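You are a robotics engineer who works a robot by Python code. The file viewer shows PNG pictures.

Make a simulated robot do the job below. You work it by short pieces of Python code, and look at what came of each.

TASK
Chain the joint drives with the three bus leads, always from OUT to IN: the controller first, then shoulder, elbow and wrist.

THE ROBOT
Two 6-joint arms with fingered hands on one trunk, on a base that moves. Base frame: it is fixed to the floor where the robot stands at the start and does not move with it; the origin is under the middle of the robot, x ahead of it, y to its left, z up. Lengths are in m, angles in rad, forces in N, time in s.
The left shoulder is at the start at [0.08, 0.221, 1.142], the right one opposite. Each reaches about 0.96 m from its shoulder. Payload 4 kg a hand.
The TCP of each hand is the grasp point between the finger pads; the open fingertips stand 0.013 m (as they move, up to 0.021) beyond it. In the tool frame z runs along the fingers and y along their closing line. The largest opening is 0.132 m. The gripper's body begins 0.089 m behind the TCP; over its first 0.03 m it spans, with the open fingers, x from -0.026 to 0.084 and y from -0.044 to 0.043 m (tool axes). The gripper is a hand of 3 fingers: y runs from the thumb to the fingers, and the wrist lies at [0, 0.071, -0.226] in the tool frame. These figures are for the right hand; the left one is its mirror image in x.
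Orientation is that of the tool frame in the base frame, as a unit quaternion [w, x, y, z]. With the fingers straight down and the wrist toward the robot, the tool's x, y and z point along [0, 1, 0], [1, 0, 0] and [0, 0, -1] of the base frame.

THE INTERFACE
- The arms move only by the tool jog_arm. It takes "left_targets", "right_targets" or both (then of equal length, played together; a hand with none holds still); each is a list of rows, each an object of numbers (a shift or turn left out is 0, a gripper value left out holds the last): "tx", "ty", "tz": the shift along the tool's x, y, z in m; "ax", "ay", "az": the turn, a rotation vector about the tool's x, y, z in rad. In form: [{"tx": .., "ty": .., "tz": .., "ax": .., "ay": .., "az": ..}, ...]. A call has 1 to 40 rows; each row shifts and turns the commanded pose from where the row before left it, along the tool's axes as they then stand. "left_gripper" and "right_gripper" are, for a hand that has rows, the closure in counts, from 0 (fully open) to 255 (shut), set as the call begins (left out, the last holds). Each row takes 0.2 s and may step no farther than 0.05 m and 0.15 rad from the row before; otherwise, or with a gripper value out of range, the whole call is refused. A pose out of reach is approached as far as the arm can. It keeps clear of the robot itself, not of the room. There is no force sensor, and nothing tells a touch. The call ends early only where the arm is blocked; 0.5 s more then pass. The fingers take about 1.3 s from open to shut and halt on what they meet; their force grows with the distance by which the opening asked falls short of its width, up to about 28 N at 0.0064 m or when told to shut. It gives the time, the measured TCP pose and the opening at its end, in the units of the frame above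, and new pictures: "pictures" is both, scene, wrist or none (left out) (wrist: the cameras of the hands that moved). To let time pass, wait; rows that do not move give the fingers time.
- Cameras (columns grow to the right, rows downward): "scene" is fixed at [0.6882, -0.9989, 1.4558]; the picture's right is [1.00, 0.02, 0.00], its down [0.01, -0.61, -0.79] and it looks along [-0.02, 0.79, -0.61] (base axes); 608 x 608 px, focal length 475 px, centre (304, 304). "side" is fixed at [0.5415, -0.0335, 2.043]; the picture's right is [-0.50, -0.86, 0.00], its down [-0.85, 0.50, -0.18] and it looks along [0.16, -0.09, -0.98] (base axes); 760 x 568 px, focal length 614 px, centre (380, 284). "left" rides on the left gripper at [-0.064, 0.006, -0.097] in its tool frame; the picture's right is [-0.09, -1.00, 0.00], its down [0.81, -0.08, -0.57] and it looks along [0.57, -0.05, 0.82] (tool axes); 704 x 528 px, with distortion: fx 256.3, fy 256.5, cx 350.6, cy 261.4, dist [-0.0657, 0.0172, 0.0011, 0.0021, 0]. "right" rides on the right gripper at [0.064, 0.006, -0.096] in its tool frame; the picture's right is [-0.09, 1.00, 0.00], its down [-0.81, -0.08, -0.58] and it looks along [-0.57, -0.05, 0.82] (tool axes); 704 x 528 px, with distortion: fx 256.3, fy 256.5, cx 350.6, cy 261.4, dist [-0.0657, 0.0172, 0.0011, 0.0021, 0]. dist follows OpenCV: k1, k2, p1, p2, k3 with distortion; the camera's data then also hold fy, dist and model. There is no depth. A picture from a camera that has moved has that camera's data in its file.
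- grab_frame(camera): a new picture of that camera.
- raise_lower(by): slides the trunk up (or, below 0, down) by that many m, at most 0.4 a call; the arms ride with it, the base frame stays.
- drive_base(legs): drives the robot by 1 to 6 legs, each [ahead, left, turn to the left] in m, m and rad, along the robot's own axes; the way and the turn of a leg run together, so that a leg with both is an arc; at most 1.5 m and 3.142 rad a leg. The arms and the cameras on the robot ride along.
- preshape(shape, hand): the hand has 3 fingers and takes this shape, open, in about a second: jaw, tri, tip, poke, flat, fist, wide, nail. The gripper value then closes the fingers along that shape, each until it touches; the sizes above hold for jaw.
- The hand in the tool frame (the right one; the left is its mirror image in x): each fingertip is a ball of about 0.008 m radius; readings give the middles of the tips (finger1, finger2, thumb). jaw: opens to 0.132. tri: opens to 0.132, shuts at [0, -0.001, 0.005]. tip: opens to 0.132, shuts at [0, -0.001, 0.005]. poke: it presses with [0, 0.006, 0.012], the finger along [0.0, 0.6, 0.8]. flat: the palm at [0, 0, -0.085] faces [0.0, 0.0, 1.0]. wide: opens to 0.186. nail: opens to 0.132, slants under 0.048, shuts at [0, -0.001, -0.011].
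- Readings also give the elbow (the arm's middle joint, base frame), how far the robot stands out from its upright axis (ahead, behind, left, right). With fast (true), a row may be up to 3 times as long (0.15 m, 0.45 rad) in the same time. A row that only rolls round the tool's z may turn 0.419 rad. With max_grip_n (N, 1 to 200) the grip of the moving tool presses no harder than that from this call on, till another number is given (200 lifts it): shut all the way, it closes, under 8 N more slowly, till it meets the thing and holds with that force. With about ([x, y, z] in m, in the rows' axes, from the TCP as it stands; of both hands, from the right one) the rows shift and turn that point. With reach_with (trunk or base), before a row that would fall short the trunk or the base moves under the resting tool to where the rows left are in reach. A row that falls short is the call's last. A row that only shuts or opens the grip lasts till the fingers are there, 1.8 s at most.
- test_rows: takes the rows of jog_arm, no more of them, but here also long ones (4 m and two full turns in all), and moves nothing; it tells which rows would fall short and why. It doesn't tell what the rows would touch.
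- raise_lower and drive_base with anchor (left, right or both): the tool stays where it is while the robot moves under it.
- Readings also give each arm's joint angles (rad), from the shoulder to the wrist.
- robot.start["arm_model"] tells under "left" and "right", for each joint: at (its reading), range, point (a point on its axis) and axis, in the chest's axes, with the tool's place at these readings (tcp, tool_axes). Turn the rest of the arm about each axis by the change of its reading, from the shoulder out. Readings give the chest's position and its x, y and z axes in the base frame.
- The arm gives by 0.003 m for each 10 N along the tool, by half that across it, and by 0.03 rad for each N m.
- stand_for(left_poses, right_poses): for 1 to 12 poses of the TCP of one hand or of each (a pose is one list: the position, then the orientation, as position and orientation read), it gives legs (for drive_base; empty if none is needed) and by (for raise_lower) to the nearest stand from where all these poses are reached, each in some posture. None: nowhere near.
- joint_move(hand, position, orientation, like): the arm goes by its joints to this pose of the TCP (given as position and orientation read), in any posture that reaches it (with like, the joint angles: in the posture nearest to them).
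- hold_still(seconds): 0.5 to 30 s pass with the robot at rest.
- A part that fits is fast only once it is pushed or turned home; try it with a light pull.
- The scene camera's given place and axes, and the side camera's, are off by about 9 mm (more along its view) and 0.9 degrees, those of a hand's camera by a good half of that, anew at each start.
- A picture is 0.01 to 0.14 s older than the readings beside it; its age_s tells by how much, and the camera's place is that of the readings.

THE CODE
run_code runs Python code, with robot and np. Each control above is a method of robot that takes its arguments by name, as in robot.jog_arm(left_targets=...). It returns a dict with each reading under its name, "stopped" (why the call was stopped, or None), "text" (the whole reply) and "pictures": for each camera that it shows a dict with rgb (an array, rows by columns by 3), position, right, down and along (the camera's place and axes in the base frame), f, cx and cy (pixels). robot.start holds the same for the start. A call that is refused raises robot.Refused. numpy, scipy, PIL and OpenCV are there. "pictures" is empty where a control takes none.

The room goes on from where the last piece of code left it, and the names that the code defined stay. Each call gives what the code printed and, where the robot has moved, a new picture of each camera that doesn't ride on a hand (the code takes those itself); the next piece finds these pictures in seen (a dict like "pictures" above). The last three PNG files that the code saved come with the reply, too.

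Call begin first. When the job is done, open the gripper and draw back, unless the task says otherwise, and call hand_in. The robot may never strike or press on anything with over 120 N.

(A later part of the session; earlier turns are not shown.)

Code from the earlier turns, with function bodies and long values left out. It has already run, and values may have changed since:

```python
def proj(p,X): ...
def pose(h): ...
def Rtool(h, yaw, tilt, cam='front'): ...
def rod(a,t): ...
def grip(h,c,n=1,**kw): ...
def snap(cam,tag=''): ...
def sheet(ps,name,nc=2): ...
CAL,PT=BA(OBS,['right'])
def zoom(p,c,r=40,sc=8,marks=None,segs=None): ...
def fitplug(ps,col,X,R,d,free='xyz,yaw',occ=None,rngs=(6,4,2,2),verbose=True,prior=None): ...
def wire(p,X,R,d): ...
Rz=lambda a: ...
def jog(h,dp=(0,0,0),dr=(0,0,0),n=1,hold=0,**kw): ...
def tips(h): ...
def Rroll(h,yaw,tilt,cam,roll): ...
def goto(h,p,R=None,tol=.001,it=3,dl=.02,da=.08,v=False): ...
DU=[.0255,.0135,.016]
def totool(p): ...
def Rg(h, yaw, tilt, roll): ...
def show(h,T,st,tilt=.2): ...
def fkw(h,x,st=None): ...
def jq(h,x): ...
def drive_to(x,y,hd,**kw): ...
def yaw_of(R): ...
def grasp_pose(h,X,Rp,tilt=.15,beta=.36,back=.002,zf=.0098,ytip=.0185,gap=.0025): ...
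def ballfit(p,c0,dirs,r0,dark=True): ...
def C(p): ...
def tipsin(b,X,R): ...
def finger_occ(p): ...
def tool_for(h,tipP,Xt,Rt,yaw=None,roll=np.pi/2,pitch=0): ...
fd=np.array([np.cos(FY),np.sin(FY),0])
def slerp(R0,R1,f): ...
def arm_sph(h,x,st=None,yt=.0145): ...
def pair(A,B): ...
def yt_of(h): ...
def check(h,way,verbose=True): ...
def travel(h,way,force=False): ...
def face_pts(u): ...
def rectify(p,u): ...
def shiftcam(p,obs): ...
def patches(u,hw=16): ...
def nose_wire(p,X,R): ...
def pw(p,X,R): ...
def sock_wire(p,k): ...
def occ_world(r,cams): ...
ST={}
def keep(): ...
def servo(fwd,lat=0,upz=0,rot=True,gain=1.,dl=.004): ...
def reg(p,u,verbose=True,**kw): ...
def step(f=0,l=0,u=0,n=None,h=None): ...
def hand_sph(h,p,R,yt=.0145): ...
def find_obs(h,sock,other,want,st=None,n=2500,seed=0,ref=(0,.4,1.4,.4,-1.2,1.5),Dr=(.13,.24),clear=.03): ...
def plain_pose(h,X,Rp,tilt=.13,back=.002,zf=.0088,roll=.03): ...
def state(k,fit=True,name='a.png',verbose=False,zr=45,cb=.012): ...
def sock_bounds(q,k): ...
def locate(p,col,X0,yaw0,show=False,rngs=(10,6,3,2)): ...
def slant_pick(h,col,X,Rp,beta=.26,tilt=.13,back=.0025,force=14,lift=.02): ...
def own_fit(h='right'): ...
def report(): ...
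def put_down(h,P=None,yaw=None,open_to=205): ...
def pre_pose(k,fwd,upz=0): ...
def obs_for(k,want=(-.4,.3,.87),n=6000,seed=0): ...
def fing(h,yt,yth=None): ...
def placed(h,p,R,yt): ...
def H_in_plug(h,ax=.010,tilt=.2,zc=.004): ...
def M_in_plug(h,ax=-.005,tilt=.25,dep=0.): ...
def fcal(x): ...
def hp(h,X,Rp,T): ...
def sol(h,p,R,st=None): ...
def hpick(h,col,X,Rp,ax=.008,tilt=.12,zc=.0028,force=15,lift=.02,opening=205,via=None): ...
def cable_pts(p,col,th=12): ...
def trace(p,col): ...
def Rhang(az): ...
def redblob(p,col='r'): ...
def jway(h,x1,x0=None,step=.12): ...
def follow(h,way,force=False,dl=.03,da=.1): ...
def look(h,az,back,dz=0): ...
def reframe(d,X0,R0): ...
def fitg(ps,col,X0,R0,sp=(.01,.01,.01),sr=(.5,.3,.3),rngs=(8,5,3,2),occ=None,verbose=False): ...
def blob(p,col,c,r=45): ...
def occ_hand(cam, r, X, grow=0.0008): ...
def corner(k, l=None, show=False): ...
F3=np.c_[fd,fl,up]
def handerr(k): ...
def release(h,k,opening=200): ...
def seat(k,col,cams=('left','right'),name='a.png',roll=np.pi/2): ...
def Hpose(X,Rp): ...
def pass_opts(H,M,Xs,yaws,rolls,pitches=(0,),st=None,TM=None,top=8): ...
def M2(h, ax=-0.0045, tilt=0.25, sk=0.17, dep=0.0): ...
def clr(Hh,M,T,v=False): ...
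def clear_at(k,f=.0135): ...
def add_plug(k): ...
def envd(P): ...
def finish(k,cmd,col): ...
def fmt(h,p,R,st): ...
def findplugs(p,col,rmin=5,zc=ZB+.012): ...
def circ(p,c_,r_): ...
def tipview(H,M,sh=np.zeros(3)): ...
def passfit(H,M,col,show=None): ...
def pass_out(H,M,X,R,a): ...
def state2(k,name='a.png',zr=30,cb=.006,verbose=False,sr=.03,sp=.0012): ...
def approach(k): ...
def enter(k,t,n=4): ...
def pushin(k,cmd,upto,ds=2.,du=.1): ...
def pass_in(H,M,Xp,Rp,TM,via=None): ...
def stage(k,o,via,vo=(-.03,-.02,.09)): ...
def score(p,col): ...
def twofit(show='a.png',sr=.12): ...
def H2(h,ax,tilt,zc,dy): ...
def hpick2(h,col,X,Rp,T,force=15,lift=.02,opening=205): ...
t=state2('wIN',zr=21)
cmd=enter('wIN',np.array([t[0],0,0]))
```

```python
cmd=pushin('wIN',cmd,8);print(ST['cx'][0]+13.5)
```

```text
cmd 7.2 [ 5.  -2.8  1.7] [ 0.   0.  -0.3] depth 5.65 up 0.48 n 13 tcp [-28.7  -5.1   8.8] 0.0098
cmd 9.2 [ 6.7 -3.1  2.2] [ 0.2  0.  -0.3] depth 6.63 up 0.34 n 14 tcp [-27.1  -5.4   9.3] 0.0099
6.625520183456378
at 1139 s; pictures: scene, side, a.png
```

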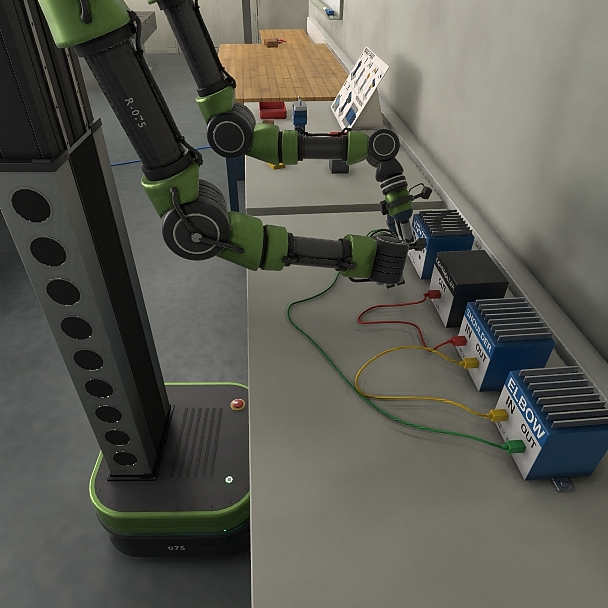

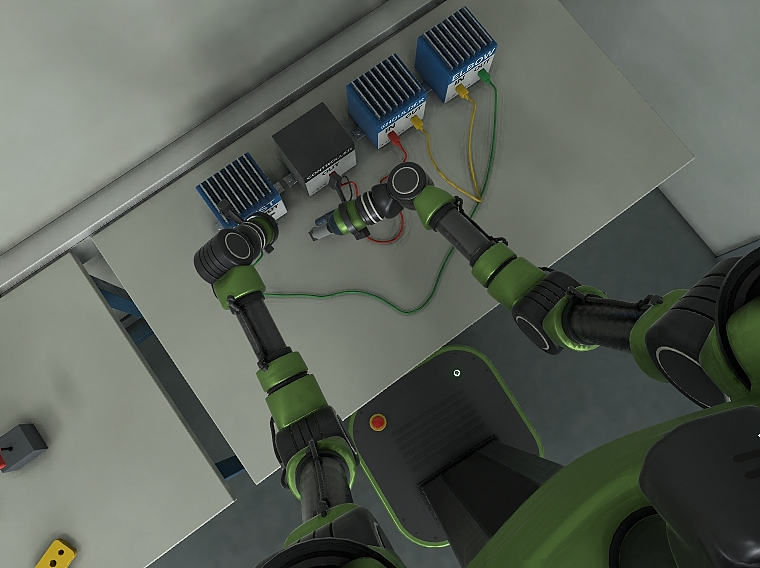

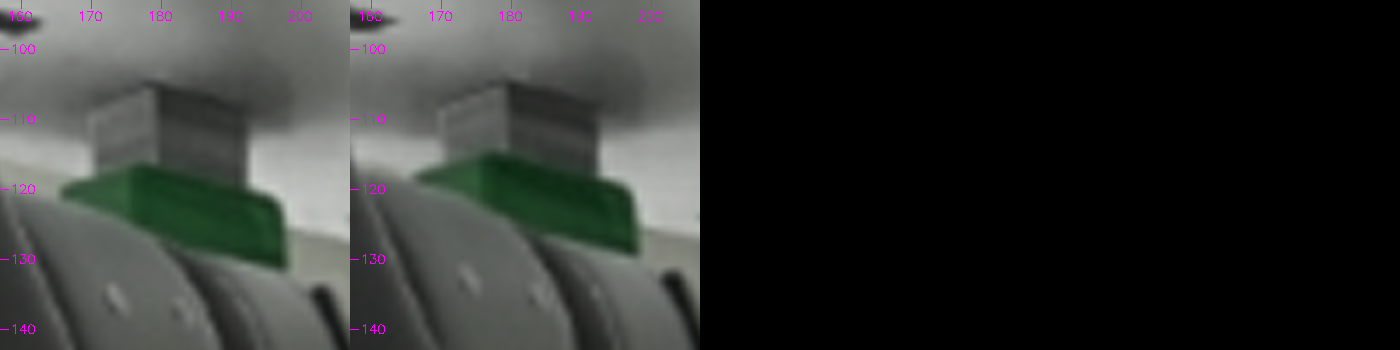

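```python
cmd=pushin('wIN',cmd,17);print(ST['cx'][0]+13.5)
```

```text
cmd 11.2 [ 7.1 -3.   2.5] [ 0.2  0.1 -0.4] depth 7.07 up 0.70 n 14 tcp [-26.6  -5.2   9.6] 0.0099
cmd 13.2 [ 6.3 -3.4  1.1] [ 0.1  0.3 -0.4] depth 8.04 up 0.38 n 14 tcp [-27.4  -5.7   8.3] 0.01
cmd 15.2 [10.3 -3.9  0.6] [ 0.   0.3 -0.2] depth 11.12 up -0.01 n 14 tcp [-23.4  -6.3   7.8] 0.01
cmd 17.2 [12.  -2.6  2.4] [ 0.2  0.4 -0.3] depth 12.35 up 0.37 n 13 tcp [-21.7  -5.    9.7] 0.01
12.345852736887238
at 1145 s; pictures: scene, side, a.png
```

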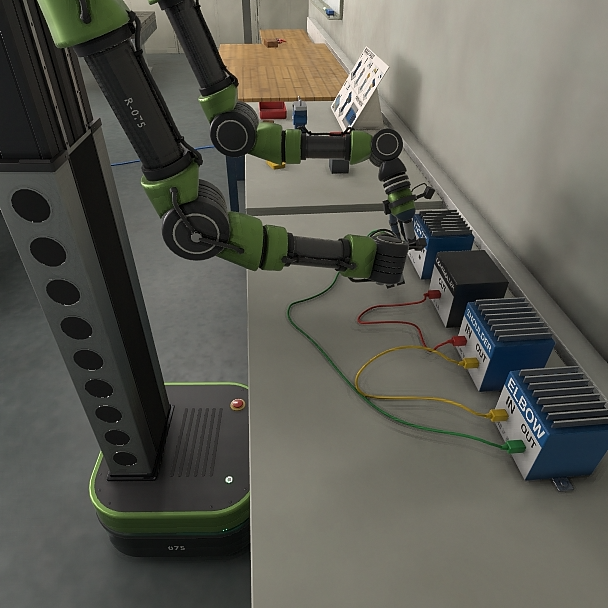

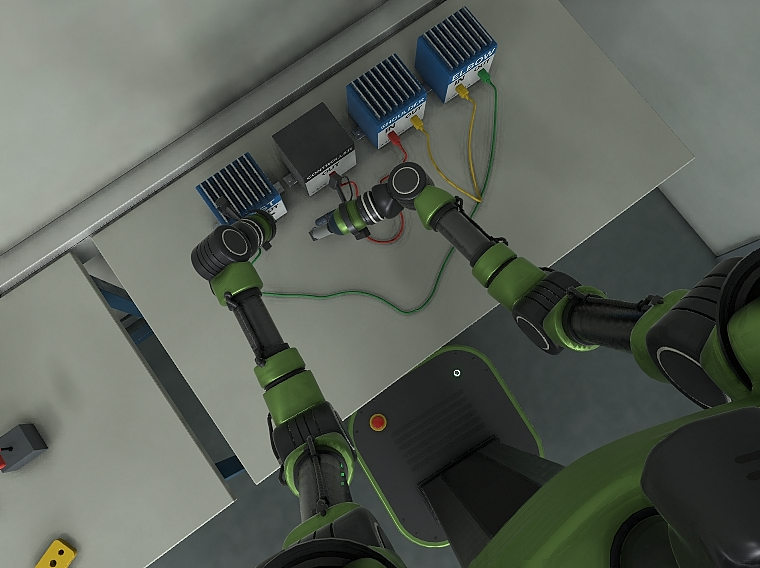

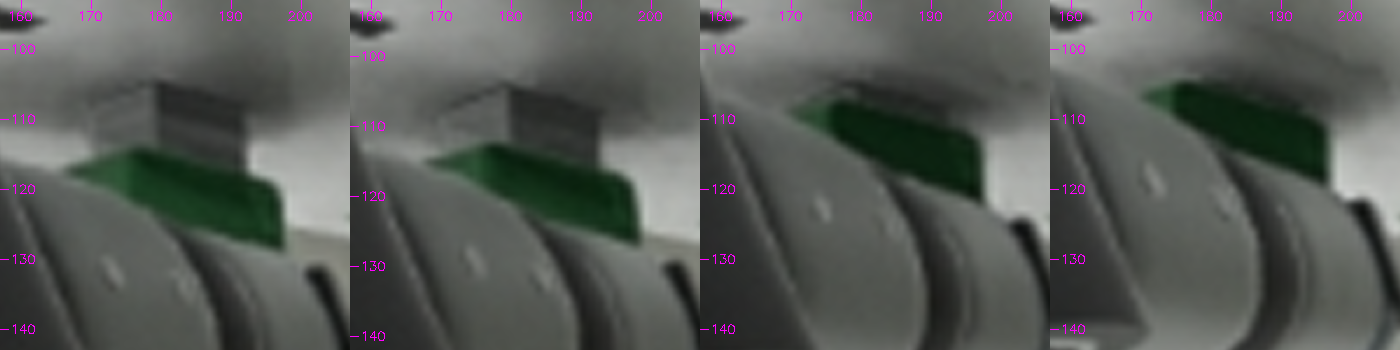

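```python
cmd=pushin('wIN',cmd,20,ds=1.5);print(ST['cx'][0]+13.5)
```

```text
cmd 18.7 [11.9 -3.3  0.3] [ 0.   0.5 -0.3] depth 12.62 up 0.05 n 13 tcp [-21.8  -5.6   7.7] 0.01
cmd 20.2 [11.9 -3.2  0.4] [ 0.   0.5 -0.3] depth 12.85 up 0.11 n 14 tcp [-21.7  -5.5   7.8] 0.01
12.84572195887786
at 1147 s; pictures: scene, side, a.png
```

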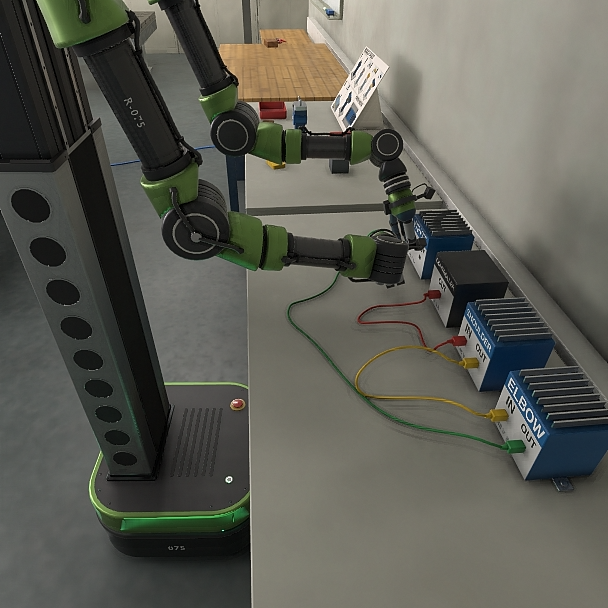

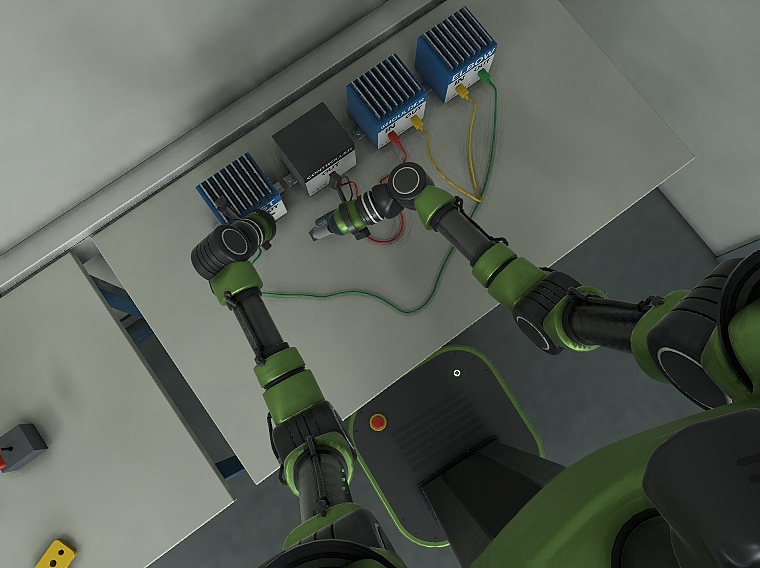

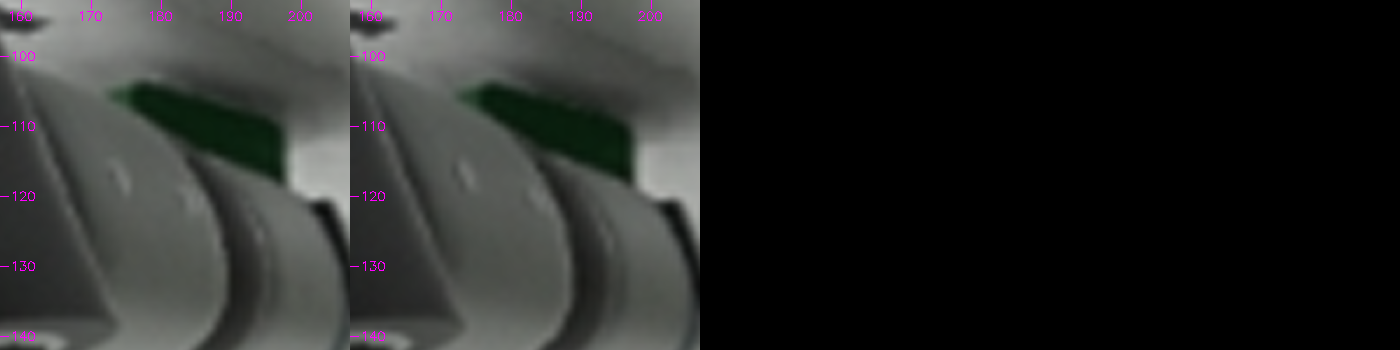

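```python
finish('wIN',cmd-.7,'g');print(pose('left'))
```

```text
[11.7 -2.8  2.7]
pull [11.4 -2.4  3.1] depth 12.70 up 0.34 n 13 tcp [-22.4  -4.7  10.1] 0.0099
wIN shoulder gap/left/up [-0.87  0.04  0.23] [-0.3  1.6 -0.9]
(array([0.8925, 0.0159, 0.9095]), array([[-0.9387, -0.2358,  0.2514],
       [-0.2168,  0.971 ,  0.1012],
       [-0.268 ,  0.0405, -0.9626]]))
at 1155 s; pictures: scene, side, a.png, b.png
```

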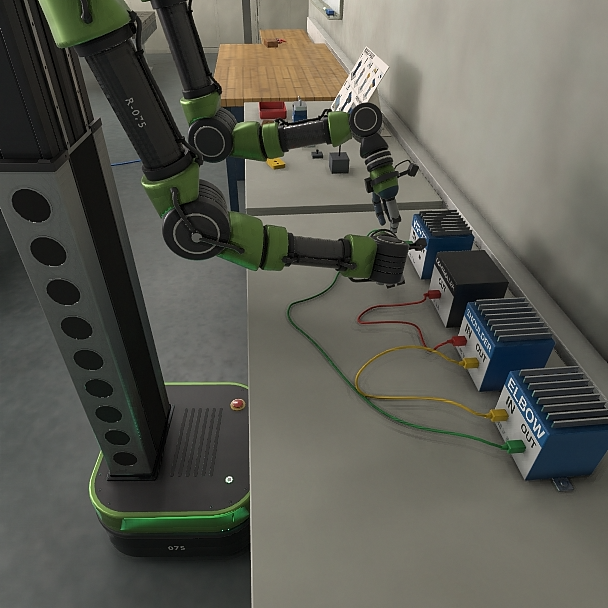

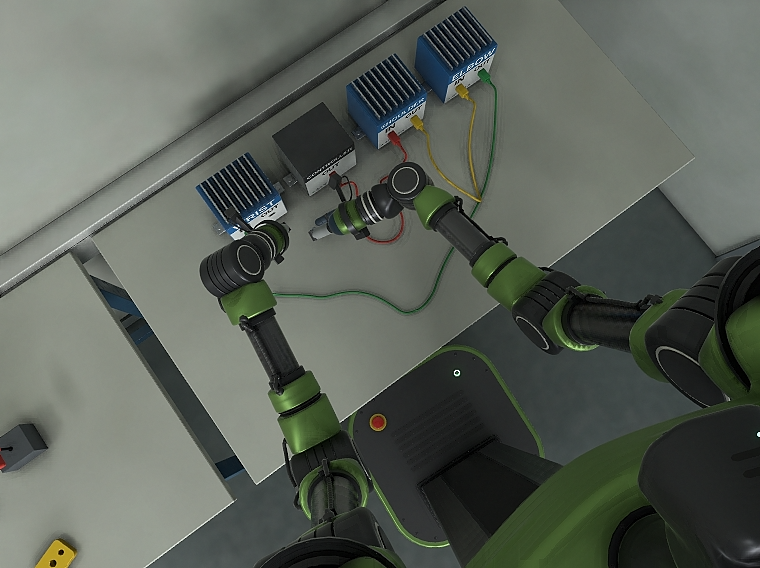

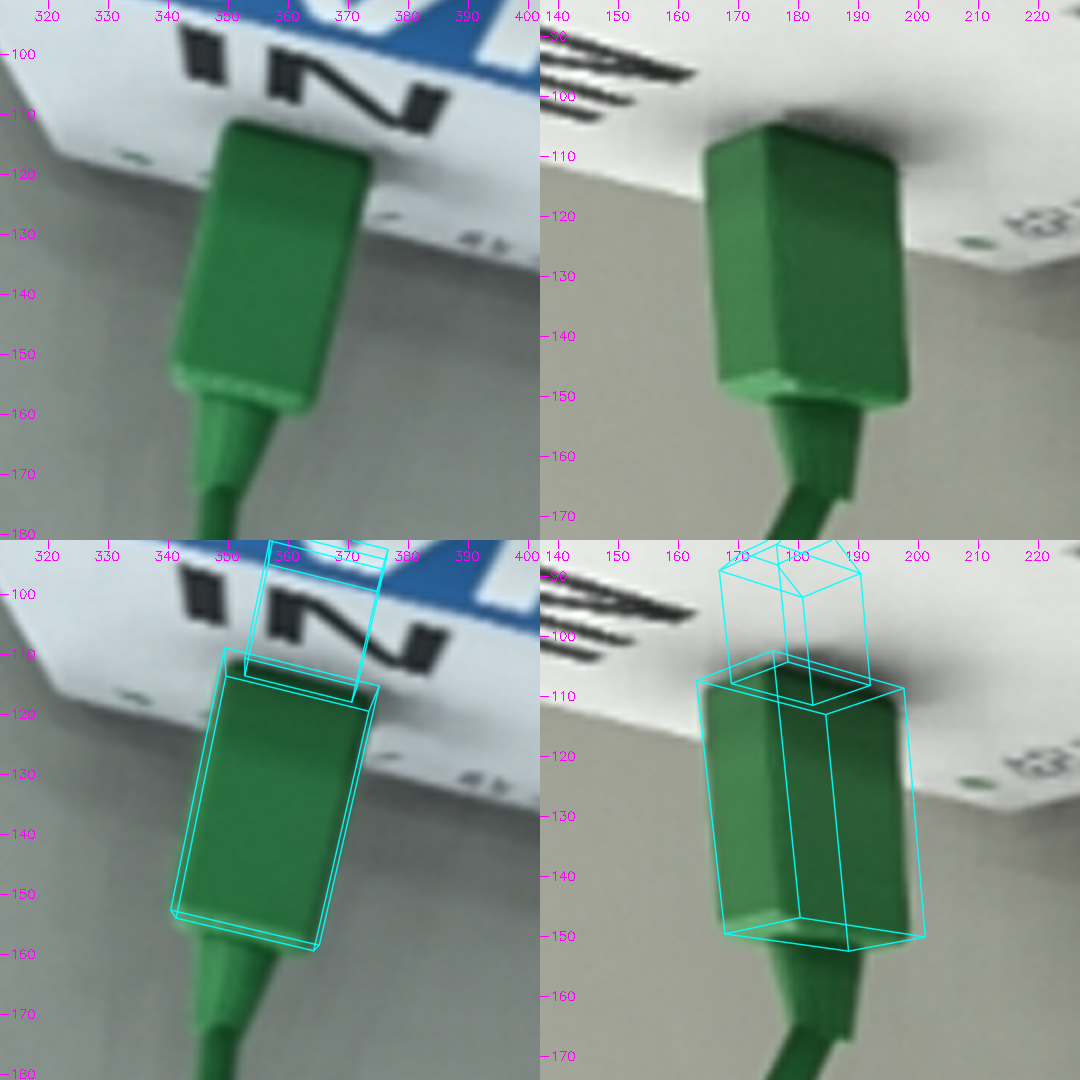

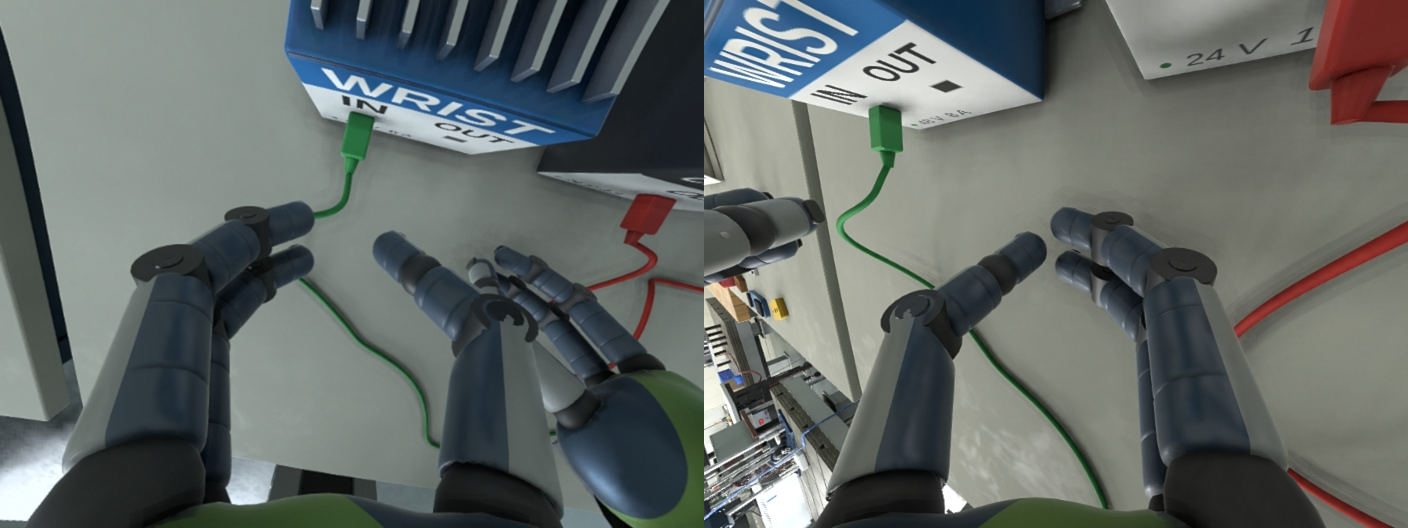

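```python
pl,Rl=pose('left');pr,Rr=pose('right')
print(travel('left',[(pl+[-.03,.01,.06],Rl),((.80,.06,1.04),Rtool('left',-.1,.5))]))
print(travel('right',[(pr+[-.03,-.02,.1],Rr),((.82,-.22,1.02),Rtool('right',-.1,.4))]))
print(pose('left'),pose('right'))
sheet([snap('left'),snap('right')],'b.png') if False else None
```

```text
left path: env 0.058 other 0.060 joint 0.22 j6 1.40 [ 0.17 -0.13  2.25  0.83 -1.79  1.42]
True
right path: env 0.038 other 0.131 joint 0.38 j6 1.23 [-0.22 -0.09  2.18  0.53 -1.49  1.89]
True
(array([0.8023, 0.0569, 1.0401]), array([[-0.8732,  0.0998,  0.477 ],
       [ 0.0899,  0.995 , -0.0435],
       [-0.4789,  0.0048, -0.8778]])) (array([ 0.8174, -0.2203,  1.0211]), array([[ 0.9172, -0.1026,  0.3851],
       [-0.0971, -0.9947, -0.0338],
       [ 0.3865, -0.0064, -0.9223]]))
at 1160 s; pictures: scene, side
```

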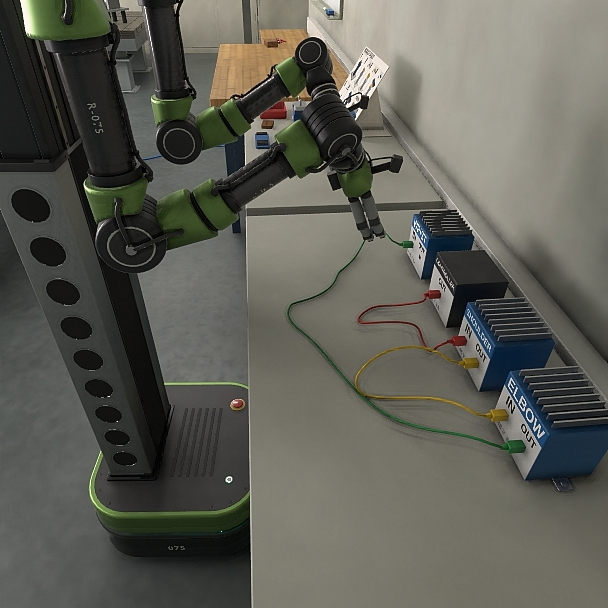

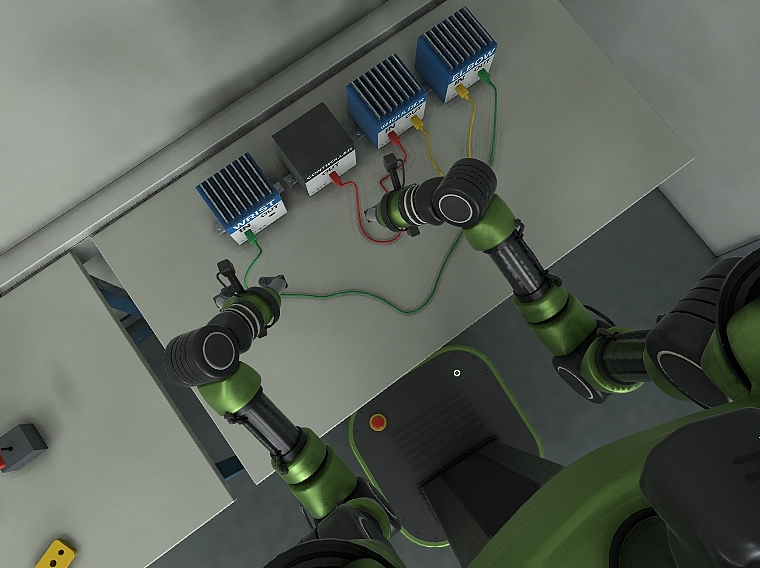

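```python
grip('left',0,max_grip_n=200);grip('right',0,max_grip_n=200)
print({k:np.round(v,3) for k,v in PT.items()})
ims=[];VS={}
for k,y in [('cOUT',None),('sIN',None),('sOUT',None),('eIN',None),('eOUT',None)]:
    tgt=np.array([PT[k][0]-.16,PT[k][1]+.02,.97])
    if not travel('right',[(tgt,Rtool('right',-.1,.4))]): break
    v=C(snap('right'))
    try: v=reg(v,k[0],verbose=False)
    except Exception as e: print('reg',e)
    VS[k]=v;ims.append(zoom(v,proj(v,PT[k]-.01*fd),40,6))
v=C(snap('left'));ims.append(zoom(v,proj(v,PT['wIN']-.01*fd),40,6))
sheet(ims,'a.png',3)
```

```text
{'cLED': array([ 0.975, -0.131,  0.814]), 'cOUT': array([ 0.983, -0.179,  0.844]), 'eIN': array([ 1.019, -0.509,  0.847]), 'eLED': array([ 1.017, -0.489,  0.814]), 'eOUT': array([ 1.025, -0.568,  0.847]), 'sIN': array([ 1.   , -0.33 ,  0.845]), 'sLED': array([ 0.998, -0.309,  0.812]), 'sOUT': array([ 1.006, -0.39 ,  0.845]), 'wIN': array([0.96 , 0.032, 0.842]), 'wOUT': array([ 0.967, -0.029,  0.843])}
right path: env 0.134 other 0.063 joint 0.42 j6 1.28 [-0.39 -0.08  2.01  0.44 -1.28  1.96]
right path: env 0.135 other 0.081 joint 0.50 j6 1.30 [ 0.06 -0.11  2.05  0.67 -1.51  1.6 ]
right path: env 0.135 other 0.231 joint 0.39 j6 1.54 [ 0.24 -0.07  2.01  0.74 -1.61  1.47]
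right path: env 0.134 other 0.285 joint 0.21 j6 1.65 [ 0.53  0.07  1.85  0.81 -1.79  1.26]
right path: env 0.135 other 0.325 joint 0.15 j6 1.82 [ 0.64  0.16  1.74  0.83 -1.86  1.17]
at 1170 s; pictures: scene, side, a.png
```

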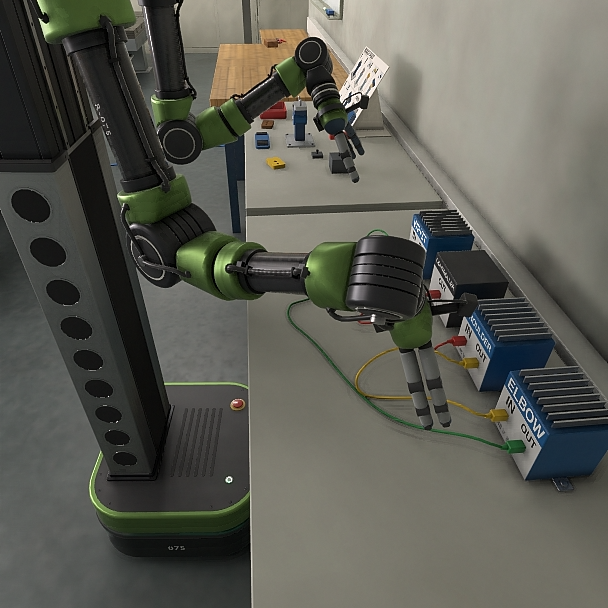

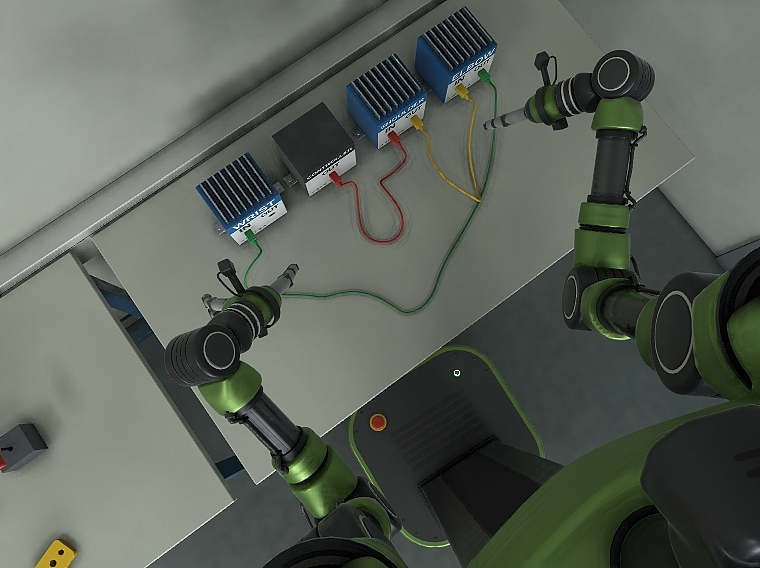

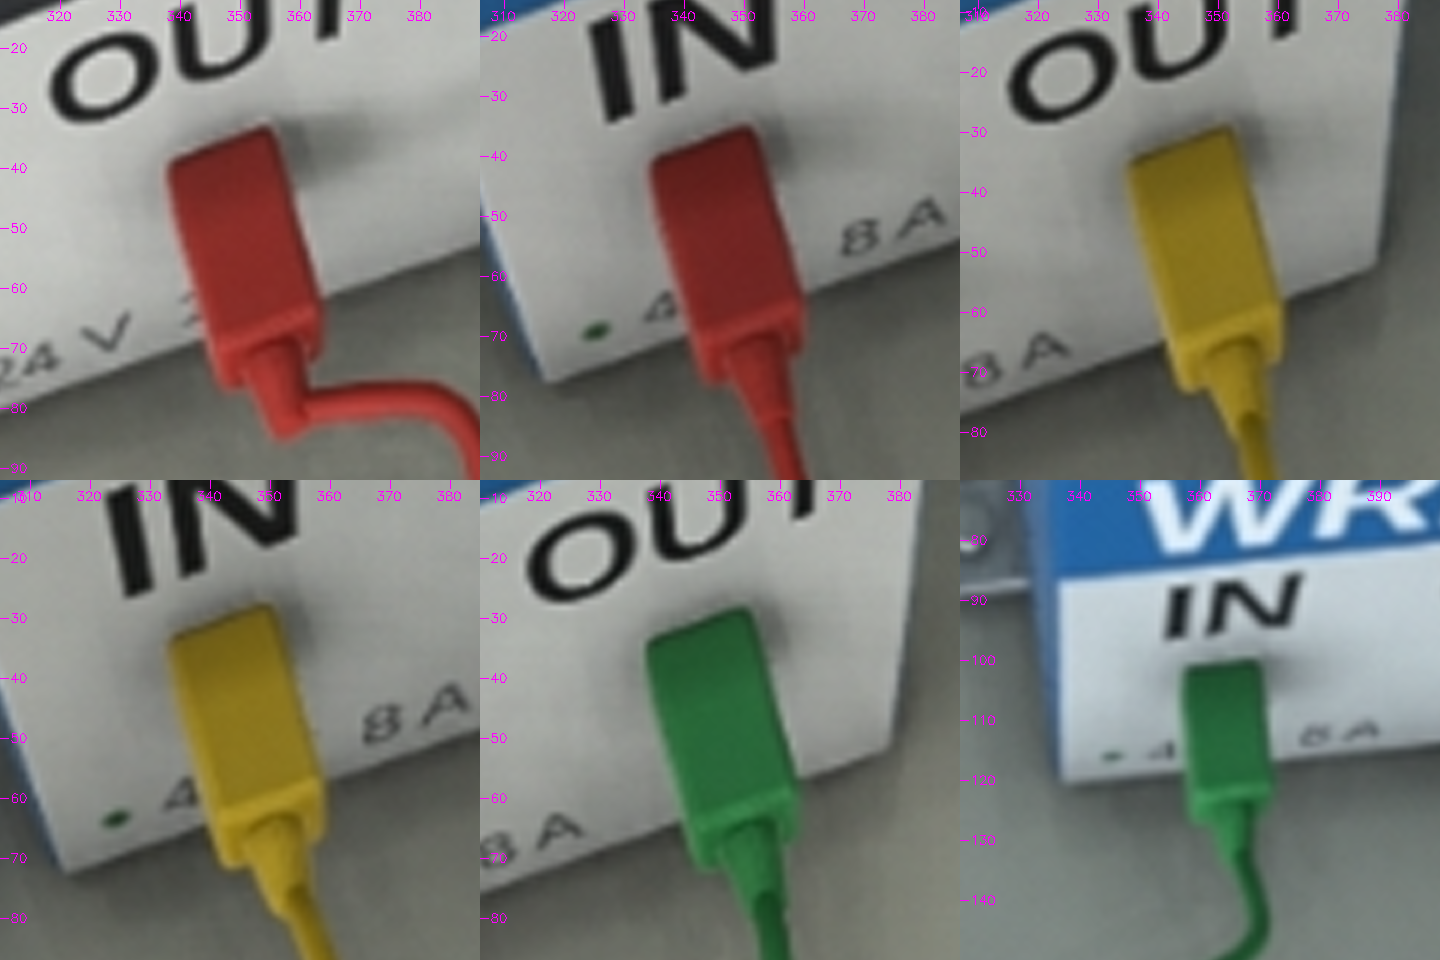

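```python
Rd=F3@rod([1,0,0],np.pi/2)
for k,col in [('cOUT','r'),('sIN','r'),('sOUT','y'),('eIN','y'),('eOUT','g')]:
    X0=PT[k]-DU[0]/2*fd
    try:
        X,R=fitg([VS[k]],col,X0,Rd,sp=(.004,.0003,.0003),sr=(.02,.02,.02),rngs=(4,2,2));print(k,((X+R[:,0]*DU[0]/2-PT[k])@F3*1000).round(2))
    except Exception as e: print(k,e)
v=VS['cOUT'];v2=VS['sIN']
sheet([zoom(v,proj(v,PT['cOUT']-.06*fd),110,3),zoom(v2,proj(v2,PT['cOUT']-.06*fd),110,3)],'a.png',2)
```

```text
cOUT [-0.57  0.12 -0.04]
sIN [-0.45 -0.12 -0.05]
sOUT [-0.57  0.09 -0.05]
eIN [-0.5  -0.09 -0.05]
eOUT [-0.6   0.16 -0.11]
at 1170 s; pictures: a.png
```

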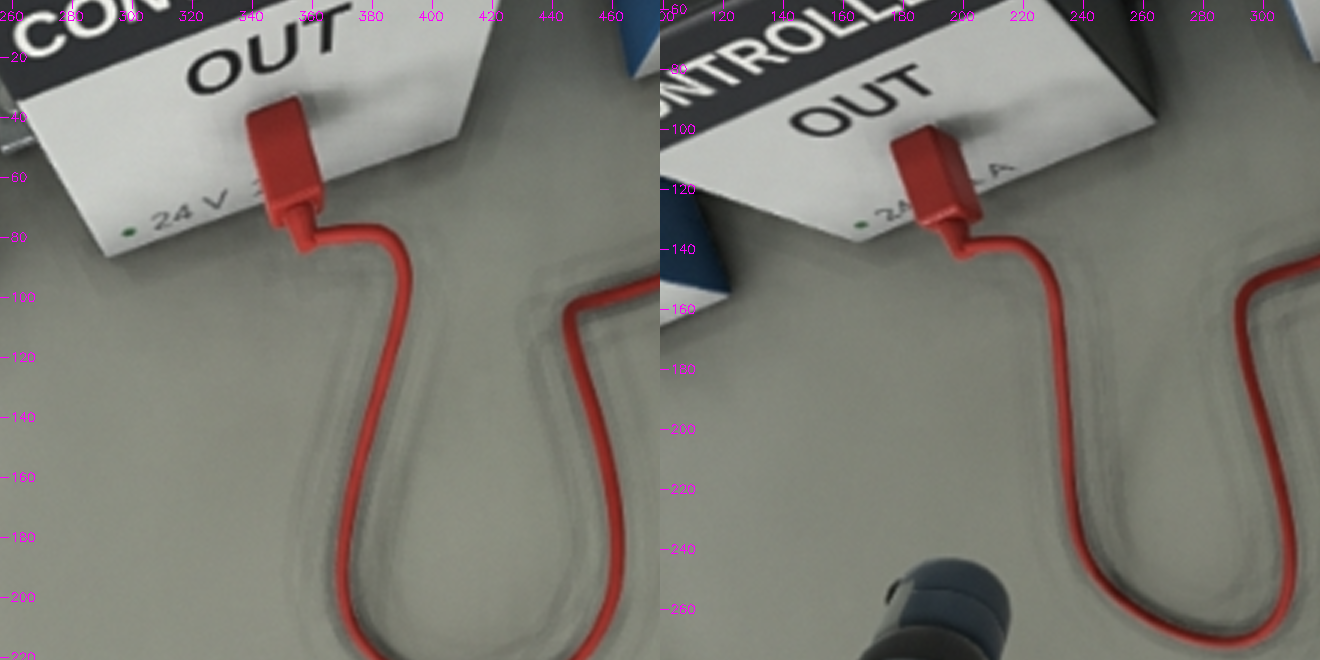

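```python
print(travel('right',[((.78,-.36,1.04),Rtool('right',-.1,.4))]))
drive_to(0.08,-0.148,0.027)
r=robot.hold_still(seconds=3)
print(r['text'][:1500])
```

```text
right path: env 0.143 other 0.252 joint 0.14 j6 1.78 [ 0.25 -0.18  2.33  0.76 -1.78  1.61]
True
base [0.0792, -0.1514, 0.028] [0.0877, -0.1487, 1.4661]
t: 1177.1
left_position: [0.5513, 0.0494, 1.041]
left_orientation: [0.246, 0.05, 0.968, -0.011]
left_grip_width: 0.1312
left_shape: jaw
left_fingertips: [[-0.0121, 0.0741, 0.0052], [0.012, 0.0728, 0.0049], [0.0, -0.0759, 0.0035]]
left_joint angles: [0.159, -0.124, 0.0, 2.253, 0.827, -1.789, 1.431]
left_elbow: [0.1444, 0.073, 1.091]
right_position: [0.5321, -0.3668, 1.0426]
right_orientation: [0.01, 0.979, -0.049, 0.199]
right_grip_width: 0.1311
right_shape: jaw
right_fingertips: [[0.012, 0.0744, 0.0052], [-0.0123, 0.0739, 0.0044], [-0.0008, -0.0756, 0.0039]]
right_joint angles: [0.251, -0.182, 0.0, 2.342, 0.763, -1.782, 1.614]
right_elbow: [0.1386, -0.3606, 1.0918]
trunk travel left (down, up): [-0.72, 0.12]
robot x, y, heading: [0.0787, -0.1514, 0.028]
stands out: [0.51, 0.29, 0.326, 0.347]
chest position: [0.0829, -0.1487, 1.4671]
chest axes: [[0.9996, 0.0281, -0.0013], [-0.0281, 0.9996, 0.0], [0.0013, 0.0, 1.0]]
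at 1177 s; pictures: scene, side
```

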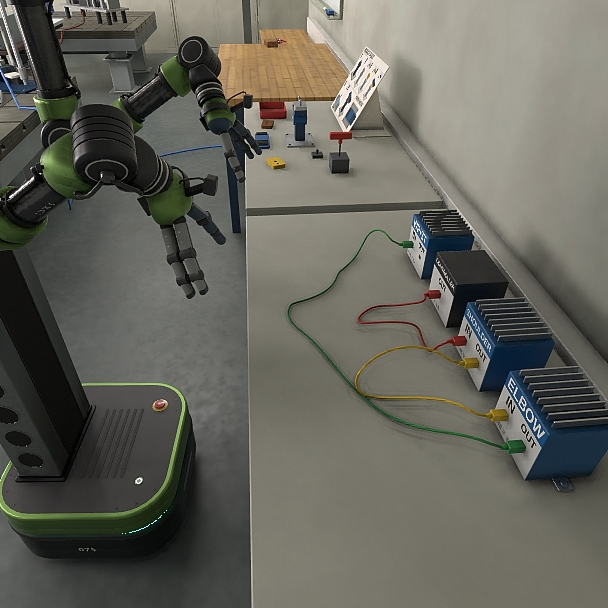

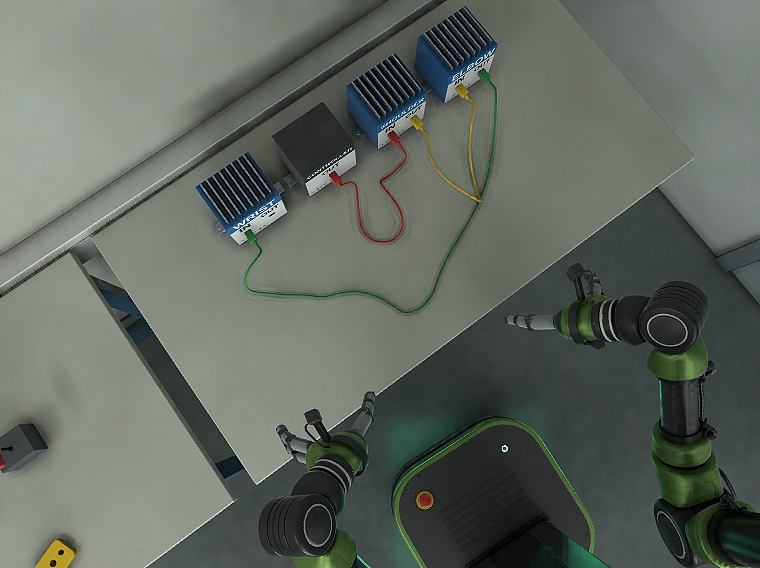

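```python
from PIL import Image
a=robot.start['pictures'];rows=[]
for c_ in ['scene','side']:
    A=a[c_]['rgb'];B=seen[c_]['rgb']
    Image.fromarray(np.hstack([A,B]).astype(np.uint8)).save(c_+'_cmp.png')
```

```text
at 1177 s; pictures: scene_cmp.png, side_cmp.png
```

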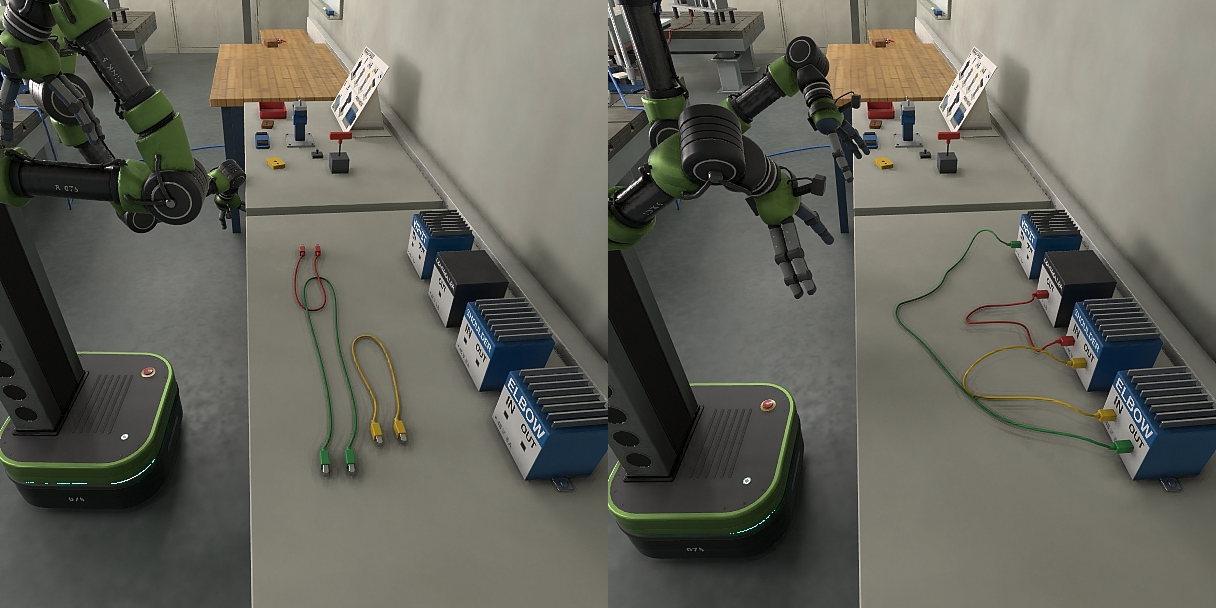

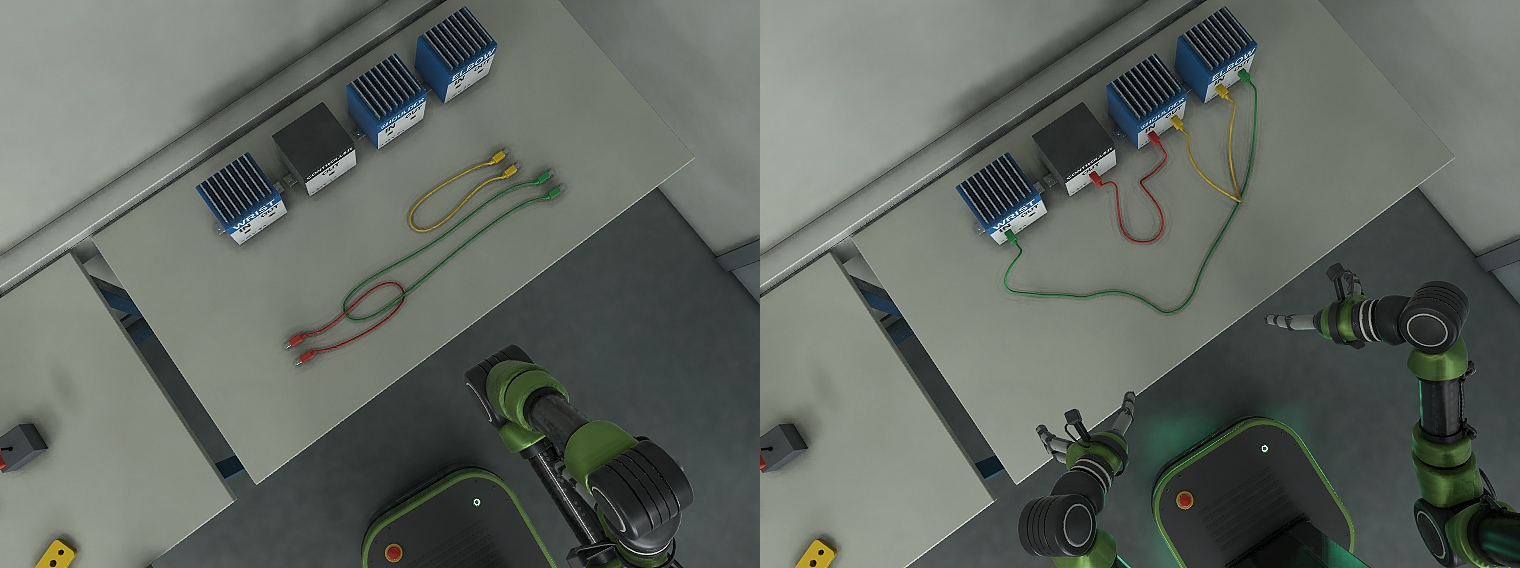

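Request:
hand_in()

```text
Handed in.
```

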